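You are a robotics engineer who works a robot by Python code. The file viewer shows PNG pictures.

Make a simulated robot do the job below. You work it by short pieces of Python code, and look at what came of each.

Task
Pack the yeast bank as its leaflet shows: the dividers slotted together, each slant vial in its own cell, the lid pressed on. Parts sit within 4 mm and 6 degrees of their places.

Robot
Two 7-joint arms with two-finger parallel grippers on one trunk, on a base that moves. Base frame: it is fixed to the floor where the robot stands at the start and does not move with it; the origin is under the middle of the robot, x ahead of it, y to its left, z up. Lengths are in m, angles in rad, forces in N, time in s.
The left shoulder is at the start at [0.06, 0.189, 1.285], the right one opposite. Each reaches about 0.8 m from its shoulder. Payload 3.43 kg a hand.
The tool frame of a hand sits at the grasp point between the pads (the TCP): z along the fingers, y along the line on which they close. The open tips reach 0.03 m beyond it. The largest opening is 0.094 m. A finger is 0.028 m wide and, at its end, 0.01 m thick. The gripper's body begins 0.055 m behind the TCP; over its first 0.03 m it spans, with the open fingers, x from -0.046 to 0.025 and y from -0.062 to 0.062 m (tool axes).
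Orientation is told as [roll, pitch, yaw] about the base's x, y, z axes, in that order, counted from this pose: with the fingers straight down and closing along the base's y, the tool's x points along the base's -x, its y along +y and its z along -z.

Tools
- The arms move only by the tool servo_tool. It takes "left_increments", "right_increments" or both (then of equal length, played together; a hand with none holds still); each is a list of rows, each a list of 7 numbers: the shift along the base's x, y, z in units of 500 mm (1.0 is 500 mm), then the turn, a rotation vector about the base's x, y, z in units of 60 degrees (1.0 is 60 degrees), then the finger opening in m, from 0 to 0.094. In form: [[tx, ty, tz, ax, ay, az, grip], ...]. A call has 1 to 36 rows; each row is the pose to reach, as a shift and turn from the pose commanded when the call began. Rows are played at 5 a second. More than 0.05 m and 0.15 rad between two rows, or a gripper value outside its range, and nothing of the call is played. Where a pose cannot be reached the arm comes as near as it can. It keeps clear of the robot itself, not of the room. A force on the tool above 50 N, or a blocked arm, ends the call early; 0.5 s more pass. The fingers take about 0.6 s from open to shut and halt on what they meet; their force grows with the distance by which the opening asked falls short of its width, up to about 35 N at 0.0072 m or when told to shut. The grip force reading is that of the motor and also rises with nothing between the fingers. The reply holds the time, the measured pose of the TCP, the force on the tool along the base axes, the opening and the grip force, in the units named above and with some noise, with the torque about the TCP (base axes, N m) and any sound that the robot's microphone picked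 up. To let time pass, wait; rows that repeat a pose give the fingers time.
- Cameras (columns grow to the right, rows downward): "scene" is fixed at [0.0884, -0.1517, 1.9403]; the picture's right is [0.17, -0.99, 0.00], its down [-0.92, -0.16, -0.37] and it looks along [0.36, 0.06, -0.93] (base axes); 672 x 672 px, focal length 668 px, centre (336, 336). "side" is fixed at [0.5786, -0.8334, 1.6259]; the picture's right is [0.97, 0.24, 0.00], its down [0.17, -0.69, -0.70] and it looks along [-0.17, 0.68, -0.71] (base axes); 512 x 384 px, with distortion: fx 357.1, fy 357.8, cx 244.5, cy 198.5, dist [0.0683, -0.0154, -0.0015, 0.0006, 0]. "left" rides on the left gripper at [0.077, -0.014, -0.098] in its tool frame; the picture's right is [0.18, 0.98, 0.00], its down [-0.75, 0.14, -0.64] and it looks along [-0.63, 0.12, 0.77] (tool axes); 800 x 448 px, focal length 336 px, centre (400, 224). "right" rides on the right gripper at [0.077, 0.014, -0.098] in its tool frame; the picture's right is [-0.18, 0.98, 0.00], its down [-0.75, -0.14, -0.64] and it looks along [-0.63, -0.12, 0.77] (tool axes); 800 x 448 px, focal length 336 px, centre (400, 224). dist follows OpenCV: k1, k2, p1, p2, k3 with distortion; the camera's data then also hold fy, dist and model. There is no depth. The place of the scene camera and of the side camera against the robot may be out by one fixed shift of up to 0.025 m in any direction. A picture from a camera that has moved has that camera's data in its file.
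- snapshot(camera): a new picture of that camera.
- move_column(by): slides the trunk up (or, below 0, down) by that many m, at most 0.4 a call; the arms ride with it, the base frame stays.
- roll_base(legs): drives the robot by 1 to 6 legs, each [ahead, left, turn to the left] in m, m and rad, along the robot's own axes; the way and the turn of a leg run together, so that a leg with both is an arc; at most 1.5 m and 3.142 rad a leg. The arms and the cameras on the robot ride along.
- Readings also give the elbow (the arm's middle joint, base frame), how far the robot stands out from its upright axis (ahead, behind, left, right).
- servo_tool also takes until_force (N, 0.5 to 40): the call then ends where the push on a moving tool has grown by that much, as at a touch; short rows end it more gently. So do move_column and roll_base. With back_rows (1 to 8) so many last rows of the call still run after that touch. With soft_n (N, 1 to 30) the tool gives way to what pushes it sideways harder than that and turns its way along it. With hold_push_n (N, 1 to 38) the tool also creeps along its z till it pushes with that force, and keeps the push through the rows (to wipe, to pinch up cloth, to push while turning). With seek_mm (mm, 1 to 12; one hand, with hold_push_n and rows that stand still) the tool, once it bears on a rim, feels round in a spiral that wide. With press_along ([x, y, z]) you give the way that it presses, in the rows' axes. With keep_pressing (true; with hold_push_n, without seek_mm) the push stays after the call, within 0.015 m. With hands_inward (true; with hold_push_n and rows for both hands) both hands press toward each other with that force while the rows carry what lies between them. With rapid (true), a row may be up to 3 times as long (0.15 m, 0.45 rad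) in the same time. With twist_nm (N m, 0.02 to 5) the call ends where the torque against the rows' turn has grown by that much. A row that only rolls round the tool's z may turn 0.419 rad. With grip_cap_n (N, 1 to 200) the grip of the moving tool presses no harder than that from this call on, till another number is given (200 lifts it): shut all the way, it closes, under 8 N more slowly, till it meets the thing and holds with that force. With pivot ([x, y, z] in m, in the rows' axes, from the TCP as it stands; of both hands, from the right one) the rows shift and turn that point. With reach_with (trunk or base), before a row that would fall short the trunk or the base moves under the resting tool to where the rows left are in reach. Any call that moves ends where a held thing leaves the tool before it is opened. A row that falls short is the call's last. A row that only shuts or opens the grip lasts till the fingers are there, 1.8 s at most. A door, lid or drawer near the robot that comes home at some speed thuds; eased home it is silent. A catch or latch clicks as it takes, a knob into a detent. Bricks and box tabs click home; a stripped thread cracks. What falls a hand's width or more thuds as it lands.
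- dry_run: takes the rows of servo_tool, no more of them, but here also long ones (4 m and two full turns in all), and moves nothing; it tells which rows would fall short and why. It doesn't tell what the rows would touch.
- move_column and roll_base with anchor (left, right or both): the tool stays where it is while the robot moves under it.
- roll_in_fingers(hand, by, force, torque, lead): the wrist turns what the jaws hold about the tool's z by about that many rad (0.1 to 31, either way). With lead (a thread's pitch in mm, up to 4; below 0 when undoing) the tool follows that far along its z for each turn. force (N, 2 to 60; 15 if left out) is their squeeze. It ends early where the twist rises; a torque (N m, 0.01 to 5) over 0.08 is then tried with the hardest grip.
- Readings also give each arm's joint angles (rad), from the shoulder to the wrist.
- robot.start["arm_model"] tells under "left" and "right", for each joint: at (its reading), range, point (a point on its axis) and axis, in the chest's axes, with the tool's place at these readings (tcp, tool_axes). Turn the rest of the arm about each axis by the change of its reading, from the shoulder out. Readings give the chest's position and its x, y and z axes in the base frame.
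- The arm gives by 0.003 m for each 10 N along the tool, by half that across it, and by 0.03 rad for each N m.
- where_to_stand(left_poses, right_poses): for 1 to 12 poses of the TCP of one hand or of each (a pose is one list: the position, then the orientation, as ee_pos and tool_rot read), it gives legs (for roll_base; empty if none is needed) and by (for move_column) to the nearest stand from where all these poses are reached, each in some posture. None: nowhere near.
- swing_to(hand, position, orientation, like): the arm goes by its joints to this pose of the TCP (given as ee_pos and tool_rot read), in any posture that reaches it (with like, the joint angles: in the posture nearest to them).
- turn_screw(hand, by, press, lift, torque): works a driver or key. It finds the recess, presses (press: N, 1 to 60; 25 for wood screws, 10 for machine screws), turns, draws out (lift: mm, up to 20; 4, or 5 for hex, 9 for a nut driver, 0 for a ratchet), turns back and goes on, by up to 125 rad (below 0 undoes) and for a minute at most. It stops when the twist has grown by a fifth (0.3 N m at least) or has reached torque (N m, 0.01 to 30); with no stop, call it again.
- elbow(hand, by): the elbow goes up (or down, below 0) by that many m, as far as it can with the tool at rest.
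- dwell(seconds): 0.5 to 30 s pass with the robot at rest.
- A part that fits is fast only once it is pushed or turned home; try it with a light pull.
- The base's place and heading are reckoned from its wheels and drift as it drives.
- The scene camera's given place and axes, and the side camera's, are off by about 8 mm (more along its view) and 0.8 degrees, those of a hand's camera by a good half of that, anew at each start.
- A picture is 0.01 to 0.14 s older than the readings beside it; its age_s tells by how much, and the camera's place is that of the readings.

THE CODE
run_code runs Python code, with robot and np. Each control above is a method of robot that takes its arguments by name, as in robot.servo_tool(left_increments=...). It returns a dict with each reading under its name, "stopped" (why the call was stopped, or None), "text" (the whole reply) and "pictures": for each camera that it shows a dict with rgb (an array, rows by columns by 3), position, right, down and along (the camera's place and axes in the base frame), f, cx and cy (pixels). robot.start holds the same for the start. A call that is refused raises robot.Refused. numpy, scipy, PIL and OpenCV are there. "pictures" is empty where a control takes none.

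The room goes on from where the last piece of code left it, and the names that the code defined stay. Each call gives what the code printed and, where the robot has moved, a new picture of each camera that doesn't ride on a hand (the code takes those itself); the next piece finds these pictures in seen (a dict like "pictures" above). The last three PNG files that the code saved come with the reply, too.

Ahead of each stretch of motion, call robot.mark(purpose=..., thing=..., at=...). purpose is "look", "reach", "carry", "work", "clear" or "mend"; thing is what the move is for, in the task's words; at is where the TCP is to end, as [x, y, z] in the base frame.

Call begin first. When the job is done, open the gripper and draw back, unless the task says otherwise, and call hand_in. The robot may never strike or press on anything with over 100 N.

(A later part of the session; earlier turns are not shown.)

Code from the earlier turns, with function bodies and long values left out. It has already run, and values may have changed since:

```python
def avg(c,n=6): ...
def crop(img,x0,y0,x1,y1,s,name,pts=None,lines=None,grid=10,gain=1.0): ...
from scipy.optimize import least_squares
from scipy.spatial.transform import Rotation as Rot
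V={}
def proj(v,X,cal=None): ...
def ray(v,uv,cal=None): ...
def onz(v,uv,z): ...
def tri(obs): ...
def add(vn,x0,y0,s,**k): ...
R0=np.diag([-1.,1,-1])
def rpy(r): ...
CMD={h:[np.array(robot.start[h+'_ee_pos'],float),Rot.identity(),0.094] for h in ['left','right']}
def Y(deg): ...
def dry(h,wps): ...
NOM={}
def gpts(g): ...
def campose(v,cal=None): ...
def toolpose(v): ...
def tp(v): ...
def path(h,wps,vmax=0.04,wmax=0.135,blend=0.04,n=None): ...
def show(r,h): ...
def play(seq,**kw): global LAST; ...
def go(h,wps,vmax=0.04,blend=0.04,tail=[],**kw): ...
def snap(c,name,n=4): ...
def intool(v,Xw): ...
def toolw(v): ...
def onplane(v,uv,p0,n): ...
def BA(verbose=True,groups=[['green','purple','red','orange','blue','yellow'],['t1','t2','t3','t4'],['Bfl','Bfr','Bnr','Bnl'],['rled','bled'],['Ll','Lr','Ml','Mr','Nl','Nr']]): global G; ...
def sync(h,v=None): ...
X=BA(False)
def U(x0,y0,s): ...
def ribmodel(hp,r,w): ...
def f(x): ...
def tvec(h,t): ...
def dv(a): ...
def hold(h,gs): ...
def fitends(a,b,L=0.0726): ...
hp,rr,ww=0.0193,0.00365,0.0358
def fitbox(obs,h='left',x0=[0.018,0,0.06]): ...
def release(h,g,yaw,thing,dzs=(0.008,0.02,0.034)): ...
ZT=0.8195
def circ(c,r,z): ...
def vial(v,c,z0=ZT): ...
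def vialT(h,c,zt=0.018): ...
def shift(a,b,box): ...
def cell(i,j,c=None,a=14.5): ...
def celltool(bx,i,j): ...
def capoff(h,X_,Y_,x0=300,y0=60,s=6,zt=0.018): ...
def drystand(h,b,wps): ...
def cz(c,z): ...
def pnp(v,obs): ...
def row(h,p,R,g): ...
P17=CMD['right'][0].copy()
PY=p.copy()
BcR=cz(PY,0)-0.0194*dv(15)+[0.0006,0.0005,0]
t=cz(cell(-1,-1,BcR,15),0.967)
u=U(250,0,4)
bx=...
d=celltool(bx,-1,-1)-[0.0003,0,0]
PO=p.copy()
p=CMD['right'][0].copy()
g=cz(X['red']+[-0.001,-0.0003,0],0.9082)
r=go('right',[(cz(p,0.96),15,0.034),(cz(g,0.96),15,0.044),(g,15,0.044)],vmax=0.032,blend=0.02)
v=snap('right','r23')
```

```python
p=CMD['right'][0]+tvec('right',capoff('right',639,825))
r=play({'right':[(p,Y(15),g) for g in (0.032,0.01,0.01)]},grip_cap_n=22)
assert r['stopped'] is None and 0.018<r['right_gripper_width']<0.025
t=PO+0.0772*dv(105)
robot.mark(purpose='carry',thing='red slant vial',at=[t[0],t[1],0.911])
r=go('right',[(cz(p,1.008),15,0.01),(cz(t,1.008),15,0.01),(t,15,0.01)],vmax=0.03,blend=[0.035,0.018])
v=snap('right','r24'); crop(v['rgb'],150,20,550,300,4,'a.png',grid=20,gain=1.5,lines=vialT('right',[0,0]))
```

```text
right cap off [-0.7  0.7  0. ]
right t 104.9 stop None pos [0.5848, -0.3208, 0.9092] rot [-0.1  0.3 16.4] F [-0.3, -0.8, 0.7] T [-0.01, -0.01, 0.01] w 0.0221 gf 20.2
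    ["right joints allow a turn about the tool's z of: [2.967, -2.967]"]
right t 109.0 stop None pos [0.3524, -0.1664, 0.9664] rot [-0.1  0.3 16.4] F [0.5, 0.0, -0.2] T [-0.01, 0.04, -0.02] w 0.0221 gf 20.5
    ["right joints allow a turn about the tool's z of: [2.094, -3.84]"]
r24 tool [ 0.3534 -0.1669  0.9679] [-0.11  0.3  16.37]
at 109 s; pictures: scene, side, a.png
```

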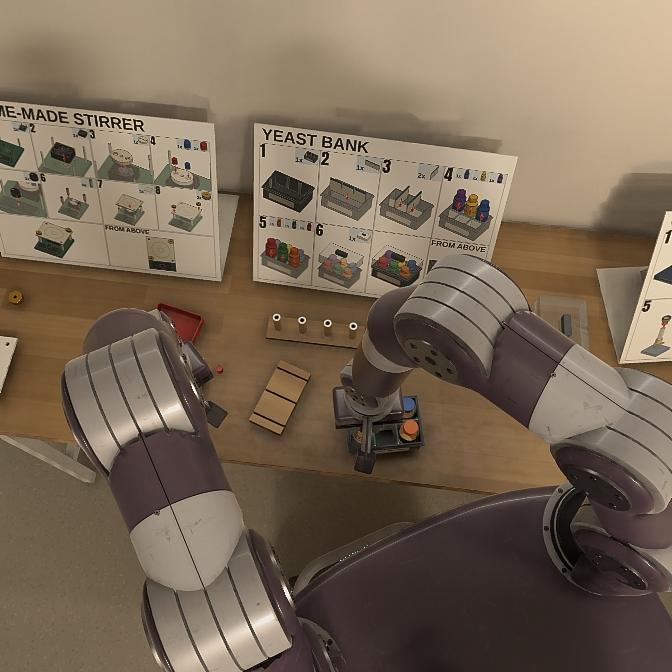

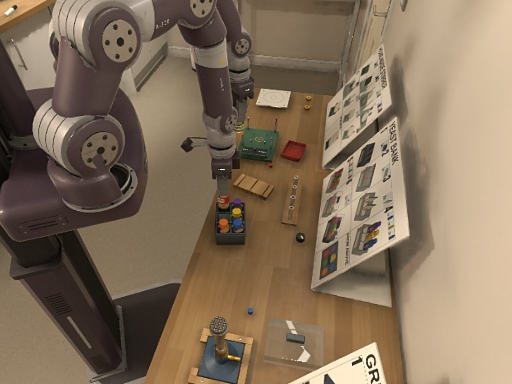

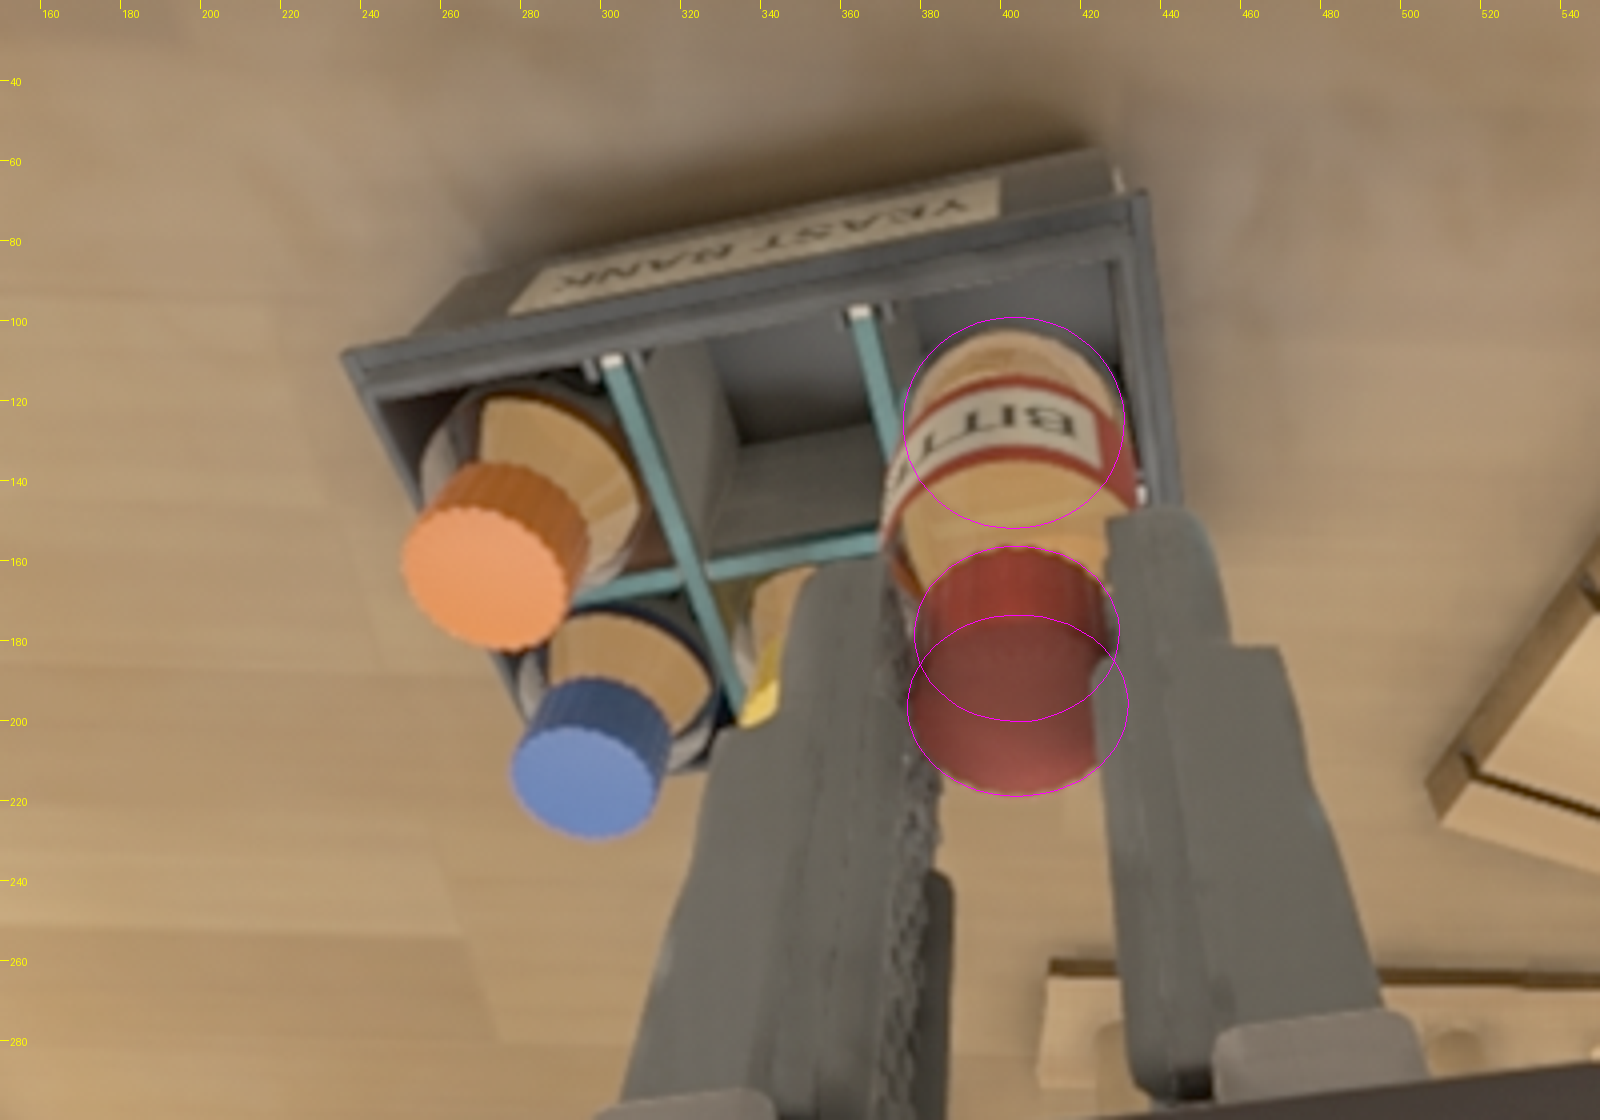

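```python
u=U(150,20,4)
bx=fitbox([((ww,-hp-rr),u(591,371)),((ww,-hp+rr),u(638,362)),((ww,hp-rr),u(838,323)),((ww,hp+rr),u(885,312)),((0,0.0555),u(1142,494)),((0.0363,-hp),u(611,360)),((0.0363,hp),u(859,311)),((0,-hp),u(695,579)),((0.0373,-0.0566),u(376,402)),((0.0373,0.0566),u(1116,262))],h='right',x0=[-0.018,-0.04,0.09])
d=celltool(bx,-1,1); print(d*1000); d[2]=0
assert np.linalg.norm(d)<0.004
p=CMD['right'][0]+tvec('right',d*0.8)
r=go('right',[(p+[0,0,-0.004],15,0.01),(cz(p,0.906),15,0.01)],vmax=0.005,blend=0.002,until_force=4)
v=snap('right','r25'); crop(v['rgb'],150,20,550,300,4,'a.png',grid=20,gain=1.5)
PR=p.copy(); print(p,t)
crop(V['r17']['rgb'],0,0,320,200,5,'b.png',grid=20)
crop(V['scene0']['rgb'],520,285,605,380,14,'c.png',grid=10)
```

```text
box in tool [-20.17 -38.58 100.34] [-0.18 -0.13 -0.18] [-0.3  0.  -0.6 -0.   0.2 -0.2  0.6  0.2 -0.4  0.7  0.1  0.8  0.8  0.8
 -0.6 -1.1  0.3  0.1 -0.2 -1.3 -0.2 -0.1]
[-6.56513513e-01 -3.71598135e-02  1.00260240e+02]
right t 112.4 stop stopped in row 14 (right hand): the force on the tool changed by as much as was asked; the commanded pose now lies on the row's line, as far along as the tool got pos [0.3527, -0.1669, 0.9131] rot [-0.2  0.3 16.4] F [1.2, -0.3, -0.3] T [-0.01, -0.02, 0.0] w 0.0221 gf 20.3
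    ["right joints allow a turn about the tool's z of: [4.887, -6.283]", "stopped in row 14 (right hand): the force on the tool changed by as much as was asked; the commanded pose now lies on the row's line, as far along as the tool got"]
r25 tool [ 0.3526 -0.1661  0.9132] [-0.08  0.24 16.33]
[ 0.35548379 -0.17384389  0.967     ] [ 0.35496878 -0.17395111  0.967     ]
at 112 s; pictures: scene, side, a.png, b.png, c.png
```

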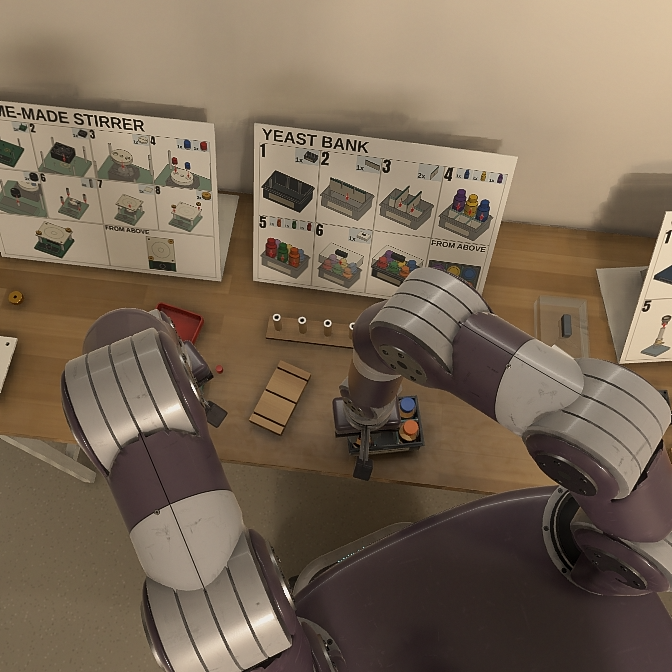

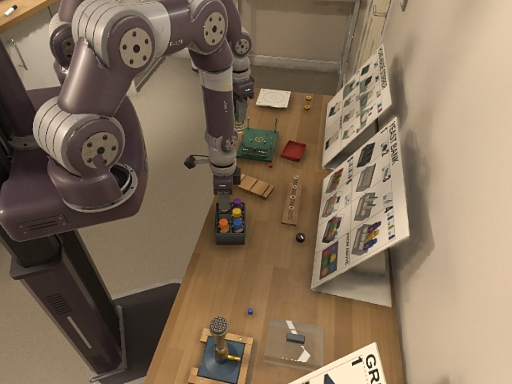

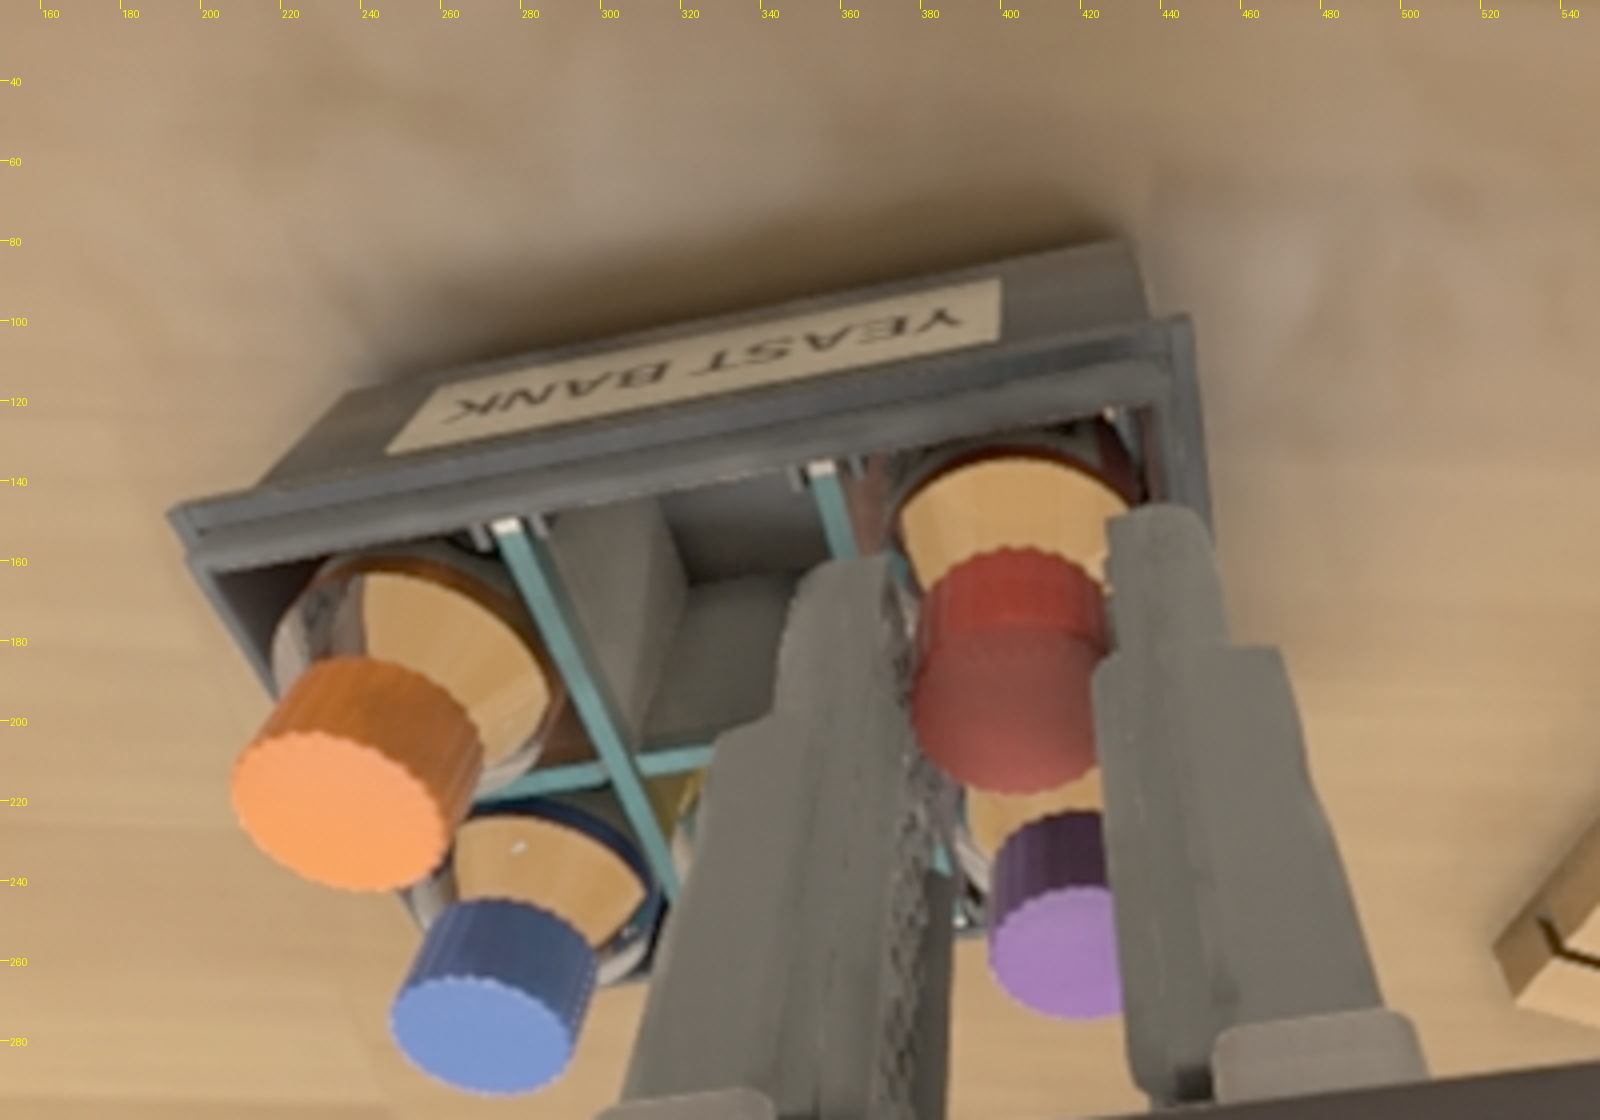

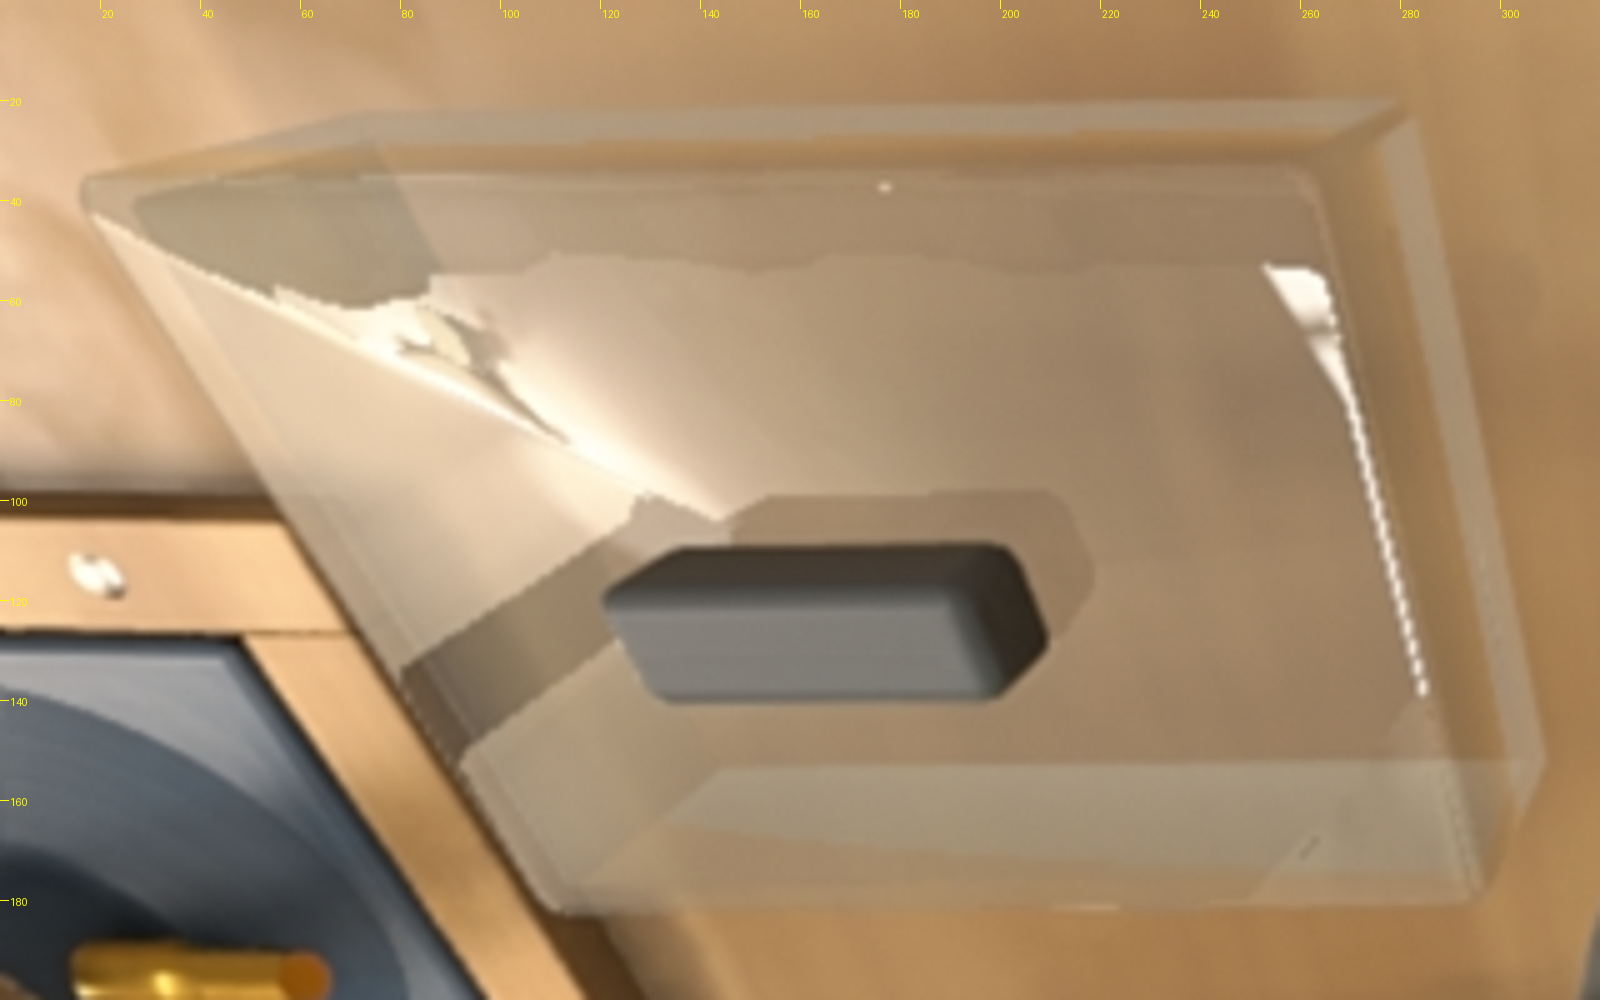

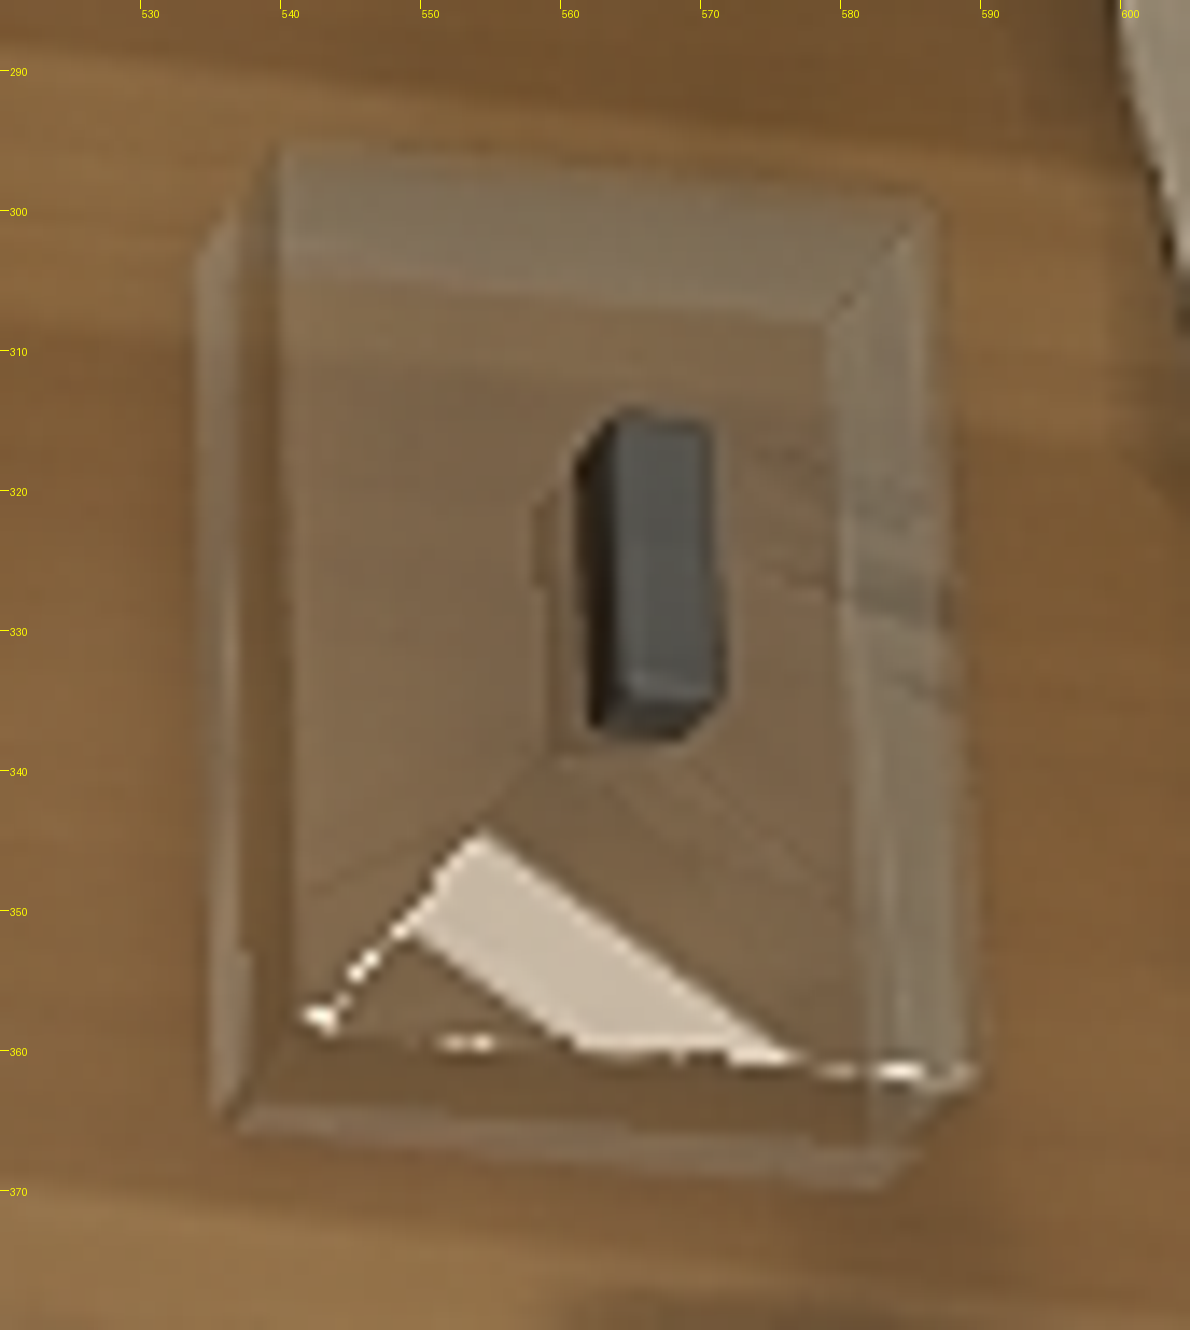

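```python
def mkview(h,p,R,rgb=None):
    Rt=R.as_matrix()@R0; n=NOM[h]
    return dict(cam=h,position=np.array(p)+Rt@n['position'],right=Rt@n['right'],down=Rt@n['down'],along=Rt@n['along'],f=n['f'],cx=400.,cy=224.,rgb=rgb)
w17=mkview('right',P17,Y(-75.5),V['r17']['rgb'])
u5=U(0,0,5); us=U(520,285,14)
o17=[('t',-1,1,u5(72,178)),('t',1,1,u5(1312,165)),('t',1,-1,u5(1485,903)),('t',-1,-1,u5(552,913)),('b',-1,1,u5(345,113)),('b',1,1,u5(1412,98)),('b',1,-1,u5(1548,768)),('h',-1,1,u5(598,597)),('h',1,1,u5(955,590)),('h',1,-1,u5(1003,700)),('h',-1,-1,u5(660,703))]
osc=[('t',1,1,us(275,142)),('t',1,-1,us(937,192)),('t',-1,-1,us(985,1088)),('t',-1,1,us(297,1035)),('b',1,1,us(192,255)),('b',-1,1,us(212,1130)),('b',-1,-1,us(888,1192)),('h',1,1,us(612,410)),('h',1,-1,us(712,420)),('h',-1,-1,us(728,703)),('h',-1,1,us(620,695))]
def lp(x,k,i,j):
    cx,cy,yaw,a,b,H,ha,hb,hh=x[:9]
    l={'t':[i*a,j*b,H],'b':[i*a,j*b,0],'h':[i*ha,j*hb,hh]}[k]
    return Y(yaw).apply(l)+[cx,cy,ZT]
def f(x):
    w=dict(w17); w['off']=x[9:]
    r=[(proj(w,lp(x,*o[:3]))[0]-o[3])/1.0 for o in o17]+[(proj(V['scene0'],lp(x,*o[:3]))[0]-o[3])/0.4 for o in osc]
    r+=[(proj(w,X['s1'])[0]-u5(96,575))/0.5,(proj(w,X['yellow'])[0]-[300+615/6,40+703/6])/0.5,x[9:]/np.array([.002]*3+[.005]*3)]
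    return np.concatenate(r)
s=least_squares(f,[0.61,-0.49,10,0.062,0.042,0.035,0.018,0.006,0.05,0,0,0,0,0,0],x_scale='jac'); LID=s.x
print(np.round(LID,4),np.round(s.fun,1))
```

```text
[ 6.1010e-01 -4.9910e-01  4.4044e+00  6.1600e-02  4.2700e-02  3.4400e-02
  1.9000e-02  6.3000e-03  5.0400e-02 -6.0000e-04 -6.0000e-04 -1.1000e-03
  2.1000e-03  6.0000e-03  1.4000e-03] [-0.3 -0.1  0.2 -0.4  0.8 -0.5  0.1 -0.5 -2.   0.6 -1.1  1.1 -1.   1.4
 -0.5 -0.8  0.2 -0.1 -0.1  0.  -0.5  0.1 -0.3 -0.8  0.1  0.1  0.7  0.4
  0.3 -0.6  1.  -1.1  1.4 -1.2  0.6 -2.1 -0.5  0.4 -0.4  0.1 -0.9 -0.4
  0.2 -0.5  1.5 -0.5  0.6  0.1 -0.3 -0.3 -0.6  0.4  1.2  0.3]
at 112 s; pictures: none, as the robot has not moved
```

```python
CMD['right'][0]=cz(PR,0.9122)
release('right',0.034,15,'red slant vial',dzs=(0.008,0.02,0.032)); p=CMD['right'][0].copy()
gl=np.array([LID[0],LID[1],0.925])
t=cz(cell(-1,0),0.969)
sr=path('right',[(cz(p,0.98),15,0.034),(cz(gl,0.98),4.4,0.034),(gl,4.4,0.034)],vmax=0.03,blend=0.025)
sl=path('left',[(cz(t,1.01),104.5,0.01),(t,104.5,0.01)],blend=0.018,n=len(sr))
robot.mark(purpose='carry',thing='green slant vial',at=[t[0],t[1],0.911])
r=play({'left':sl,'right':sr})
v=snap('left','l26'); crop(v['rgb'],200,0,600,280,4,'a.png',grid=20,gain=1.5,lines=vialT('left',[0,0]))
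v=snap('right','r26'); crop(v['rgb'],200,0,600,280,4,'b.png',grid=20)
```

```text
right t 114.0 stop None pos [0.3533, -0.168, 0.9454] rot [-0.1  0.3 16.4] F [0.1, 0.4, 0.1] T [0.0, -0.02, -0.03] w 0.034 gf 0.1
    ["right joints allow a turn about the tool's z of: [4.887, -6.283]"]
left t 119.0 stop None pos [0.3608, -0.2052, 0.9707] rot [1.000e-01 1.000e-01 1.055e+02] F [-0.4, -0.3, -0.4] T [0.01, 0.02, 0.01] w 0.0218 gf 19.6
    ["left joints allow a turn about the tool's z of: [5.061, -0.873]", "right joints allow a turn about the tool's z of: [3.142, -2.793]"]
right t 119.0 stop None pos [0.6134, -0.4866, 0.9271] rot [-0.1  0.3  5.7] F [0.2, -0.5, -0.7] T [0.01, -0.02, -0.01] w 0.034 gf 0.0
    ["left joints allow a turn about the tool's z of: [5.061, -0.873]", "right joints allow a turn about the tool's z of: [3.142, -2.793]"]
l26 tool [ 0.3617 -0.2046  0.9698] [1.500e-01 9.000e-02 1.055e+02]
r26 tool [ 0.6138 -0.4872  0.9266] [-0.24  0.07  5.75]
at 119 s; pictures: scene, side, a.png, b.png
```

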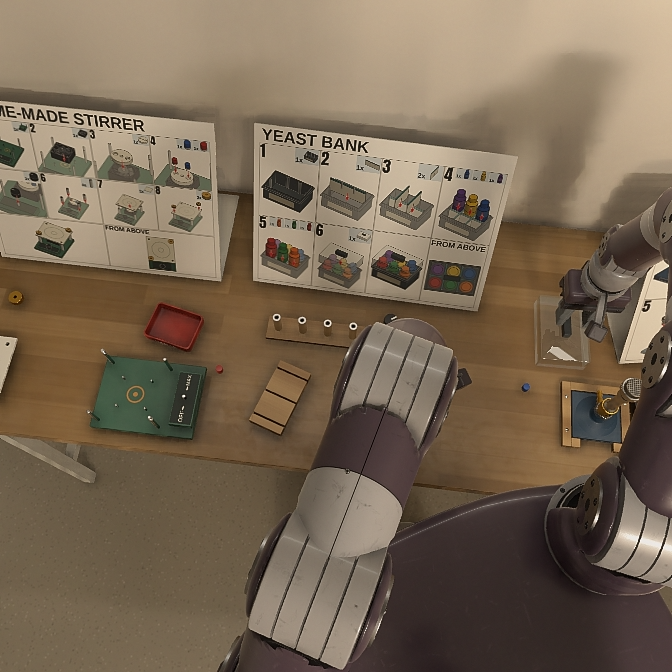

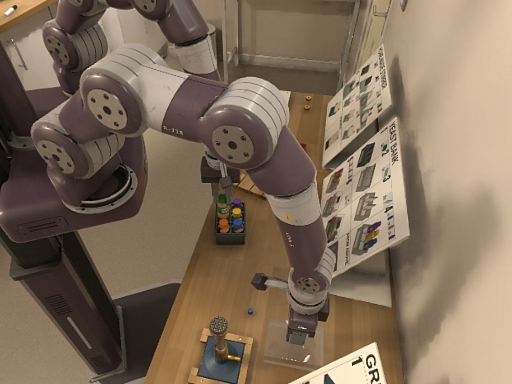

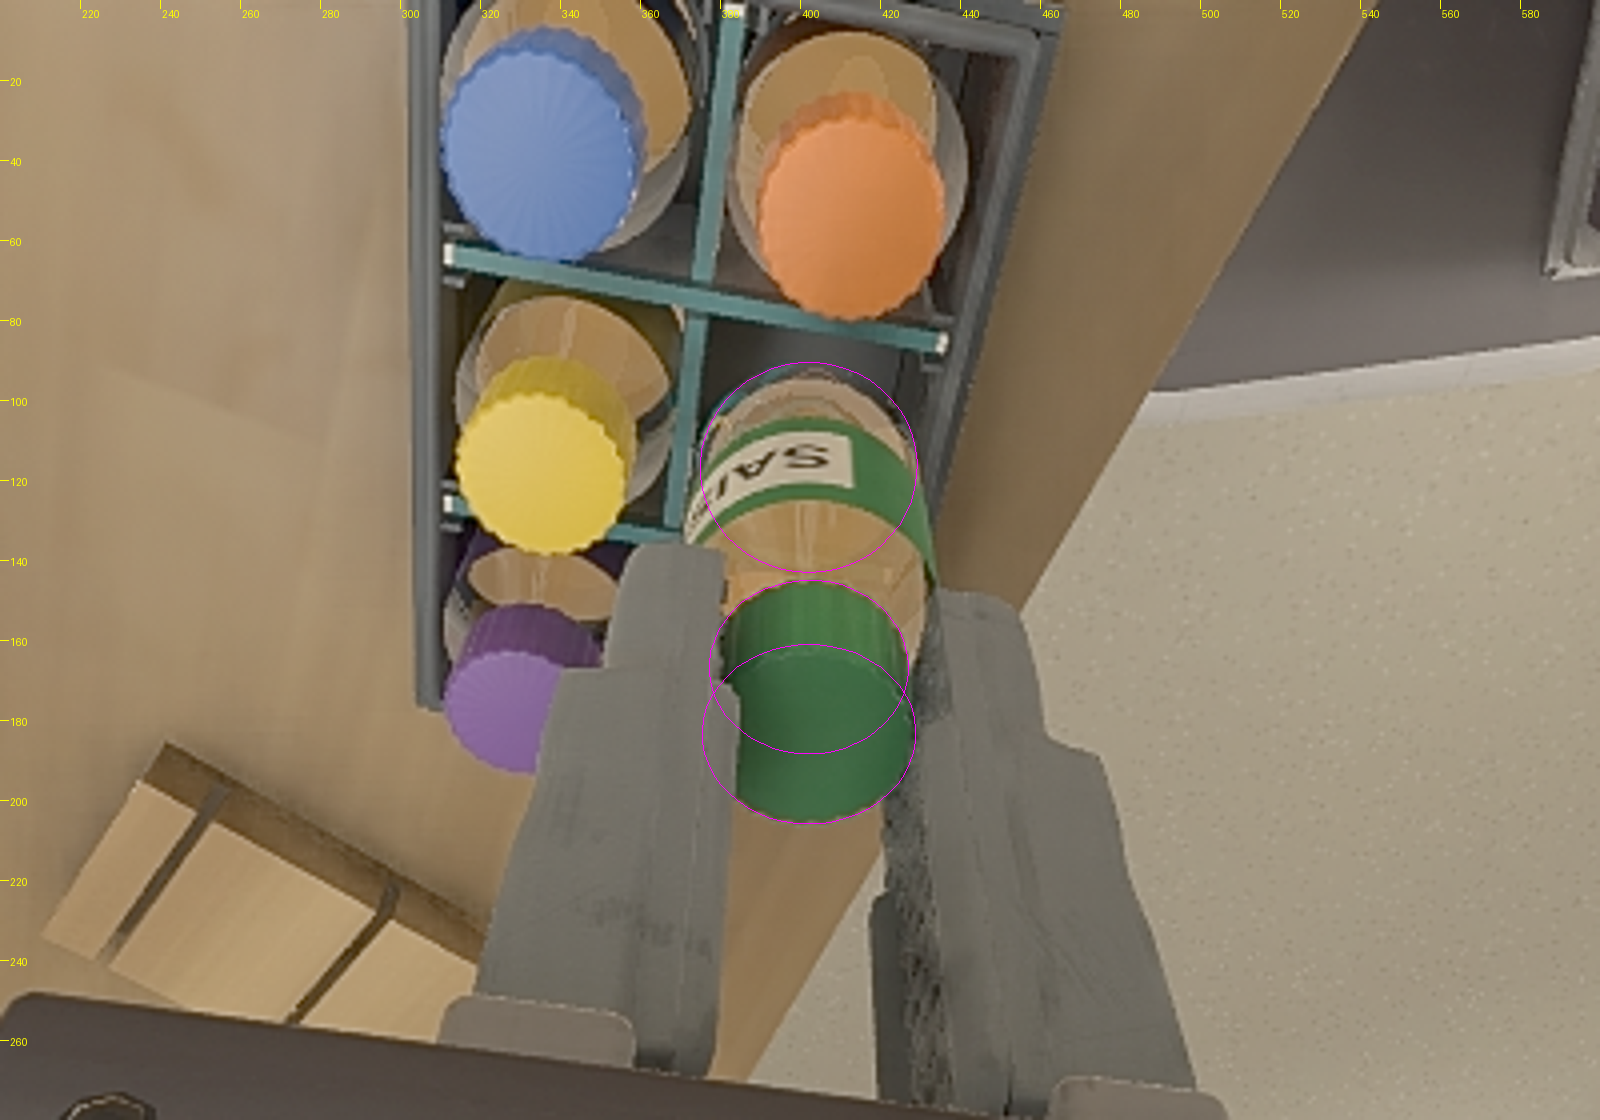

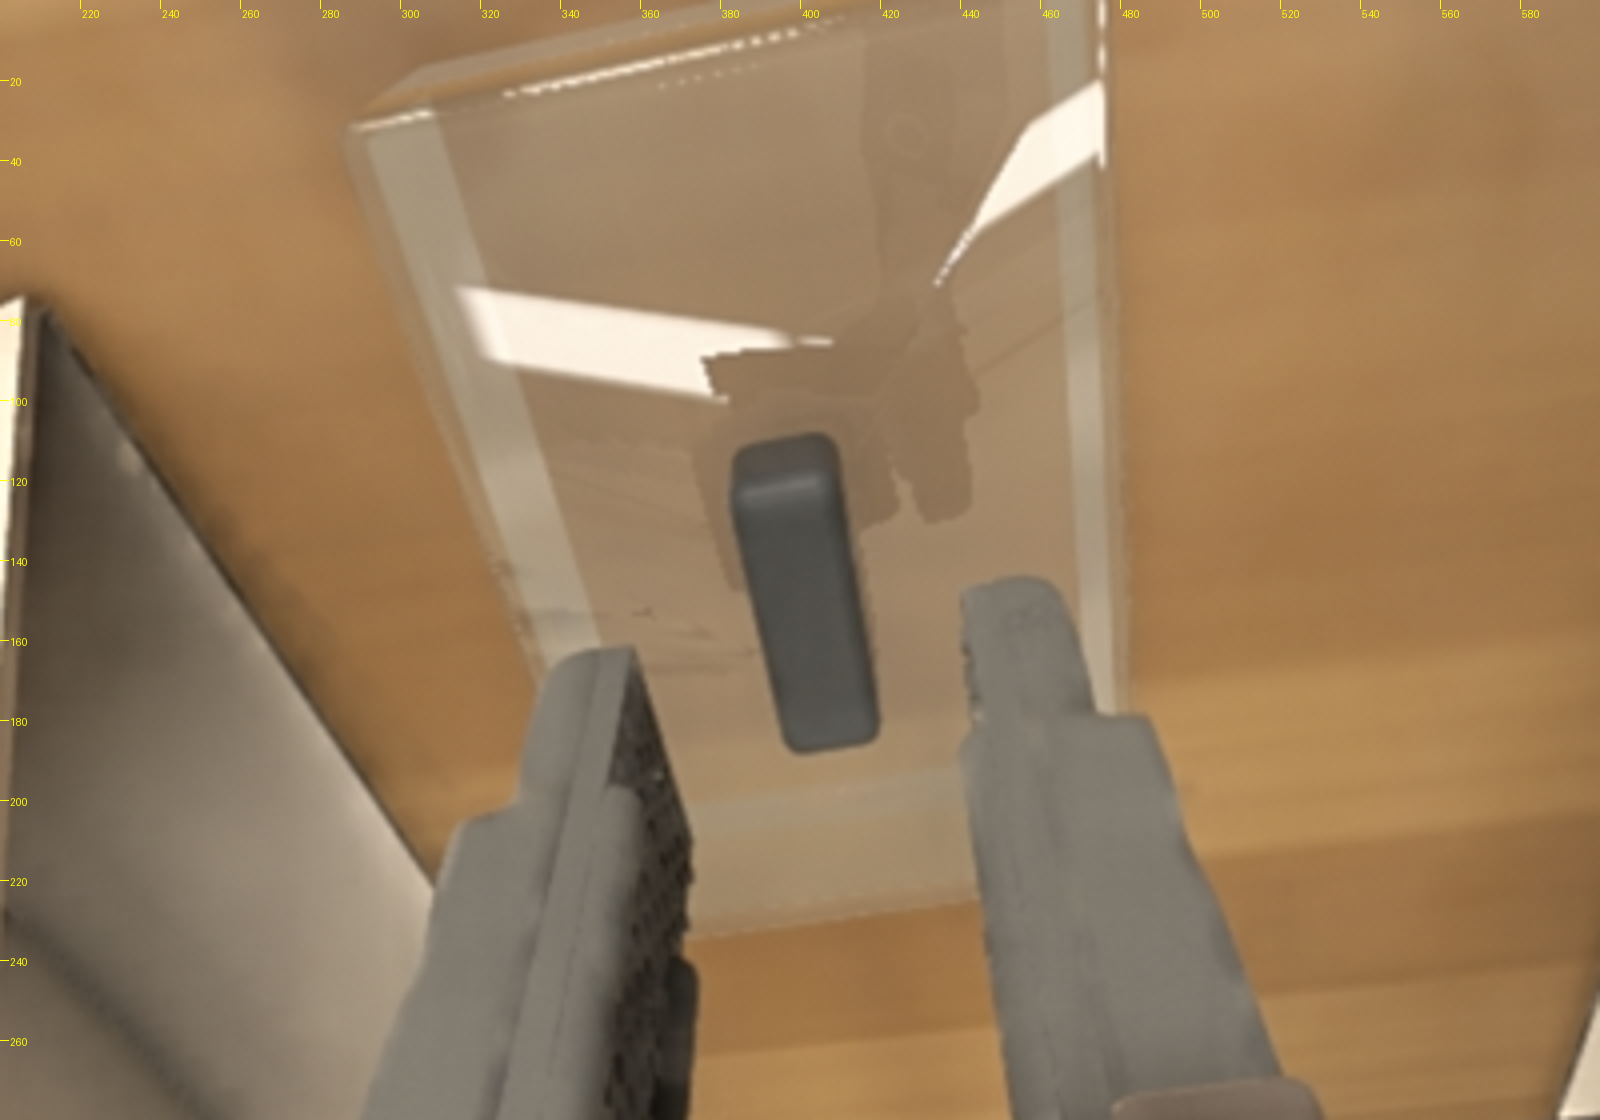

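```python
u=U(200,0,4)
bx=fitbox([((hp+ww,rr),u(764,18)),((0.0555,0),u(734,10)),((hp+rr,-ww),u(455,230)),((hp-rr,-ww),u(453,281)),((hp+rr,ww),u(940,320)),((hp-rr,ww),u(930,366)),((-hp-rr,-ww),u(451,525)),((-hp,-0.0363),u(448,503)),((hp,-0.0363),u(449,255)),((hp,0.0363),u(941,344))],x0=[0.0,-0.02,0.09])
d=Rot.from_rotvec(bx[3:]).apply([0,0.0194,0])+bx[:3]; print(d*1000); d[2]=0
for n,q in dict(yellow=(541,475),orange=(851,219),blue=(540,157)).items(): print(n,np.round(onz(NOM['left'],u(*q),bx[2]-0.0275)*1000,1))
assert np.linalg.norm(d)<0.004
p=CMD['left'][0]+tvec('left',d*0.8)
r=go('left',[(p+[0,0,-0.004],104.5,0.01),(cz(p,0.906),104.5,0.01)],vmax=0.005,blend=0.002,until_force=4)
v=snap('left','l27'); crop(v['rgb'],200,0,600,280,4,'a.png',grid=20,gain=1.5)
PG=p.copy(); print(p,t)
```

```text
box in tool [ -2.85 -19.26 104.18] [ 0.1   0.06 -0.79] [-0.5  0.7  0.1  0.3 -0.4 -0.7 -0.  -0.1  0.6 -0.5  0.2  0.3  0.1  0.2
  0.1  0.3  0.2 -0.4 -0.3 -0.1  0.1  0. ]
[ -2.58349837   0.13572026 104.21439325]
yellow [ -2.4 -37.4  76.7]
orange [37.6 -2.  76.7]
blue [ 37.3 -40.   76.7]
left t 122.5 stop stopped in row 15 (left hand): the force on the tool changed by as much as was asked; the commanded pose now lies on the row's line, as far along as the tool got pos [0.3621, -0.2041, 0.9122] rot [1.000e-01 1.000e-01 1.055e+02] F [0.4, 0.0, 0.5] T [0.03, 0.01, -0.02] w 0.0218 gf 20.4
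    ["left joints allow a turn about the tool's z of: [5.061, -0.873]", "stopped in row 15 (left hand): the force on the tool changed by as much as was asked; the commanded pose now lies on the row's line, as far along as the tool got"]
l27 tool [ 0.3621 -0.2027  0.9138] [7.0000e-02 2.0000e-02 1.0551e+02]
[ 0.36349533 -0.20988359  0.969     ] [ 0.36411794 -0.21185737  0.969     ]
at 122 s; pictures: scene, side, a.png
```

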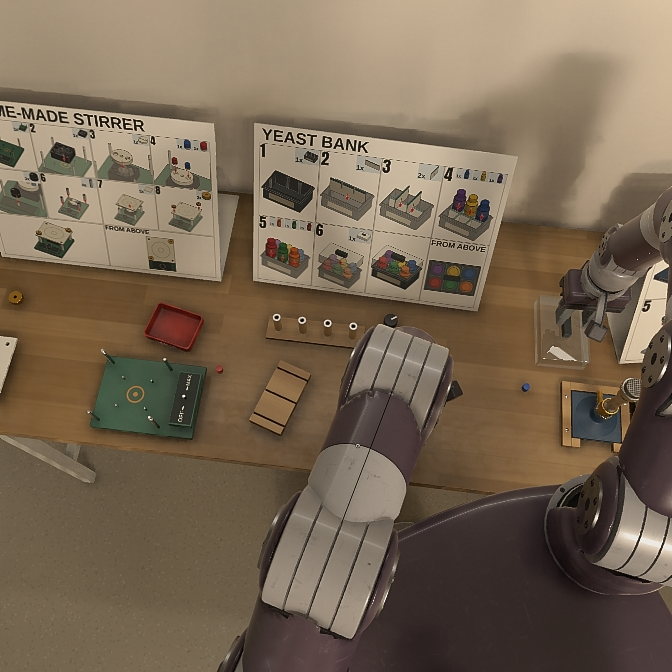

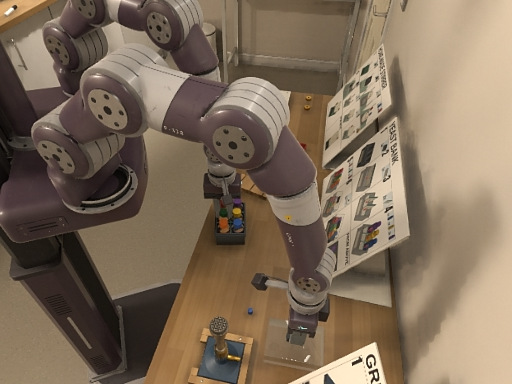

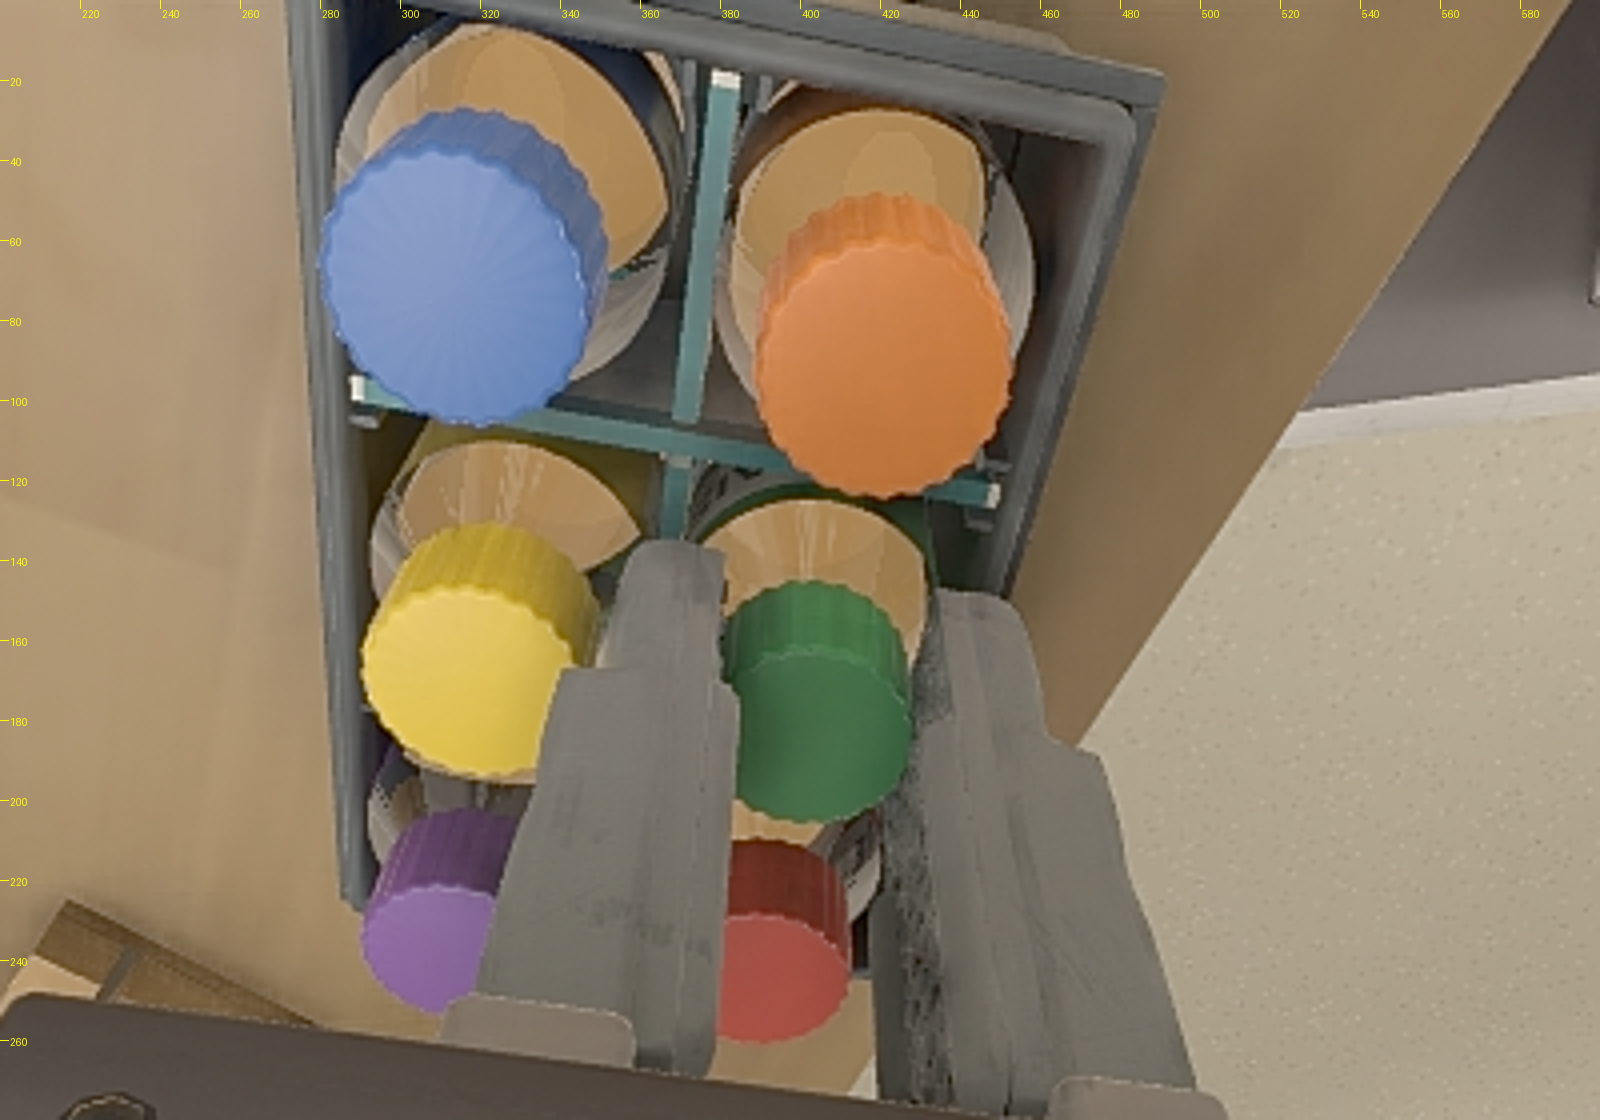

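```python
CMD['left'][0]=cz(PG,0.9125)
p=CMD['left'][0].copy()
robot.mark(purpose='clear',thing='green slant vial',at=[0.36,0.0,1.03])
s0=hold('left',[0.027,0.027])+[(p+[0,0,dz],Y(104.5),0.027) for dz in (0.006,0.015,0.027)]
keep=CMD['left']; CMD['left']=[s0[-1][0],s0[-1][1],0.027]
s1=path('left',[(cz(p,0.99),104.5,0.027),([0.36,0.0,1.03],35,0.06)],vmax=0.035,blend=0.03); CMD['left']=keep
r=play({'left':s0+s1})
def rect(c,a,b,z,yaw=0): return Y(yaw).apply([[a,b,0],[a,-b,0],[-a,-b,0],[-a,b,0],[a,b,0]])+[c[0],c[1],z]
zt=0.9265-0.870
for q in [(730,487),(838,468),(790,756),(883,740)]: print('handle',np.round(onz(NOM['right'],u(*q),zt+0.001)*1000,1))
for q in [(338,128),(346,165),(540,680),(1112,50),(1135,700),(690,940),(975,900)]: print('lid',np.round(onz(NOM['right'],u(*q),zt+0.017)*1000,1))
v=snap('left','l28'); crop(v['rgb'],0,0,400,280,4,'a.png',grid=20,gain=1.2)
s=snap('scene','c28',6); crop(s['rgb'],320,380,440,470,10,'c.png',grid=20,gain=1.3)
```

```text
left t 126.7 stop None pos [0.3553, 0.0062, 1.0311] rot [ 0.1  0.2 36.2] F [-0.2, 0.0, -0.1] T [0.01, -0.01, 0.03] w 0.0601 gf 0.0
    ["left joints allow a turn about the tool's z of: [3.142, -2.618]"]
handle [17.8 -7.  57.5]
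handle [17.7  6.  57.5]
handle [-21.1  -7.4  57.5]
handle [-20.9   5.6  57.5]
lid [ 60.2 -43.1  73.5]
lid [ 56.6 -43.7  73.5]
lid [-11.8 -42.7  73.5]
lid [51.5 42.2 73.5]
lid [-31.4  42.1  73.5]
lid [-65.  -33.4  73.5]
lid [-65.2  15.   73.5]
l28 tool [0.3543 0.0067 1.0311] [1.700e-01 3.000e-02 3.623e+01]
at 127 s; pictures: scene, side, a.png, c.png
```

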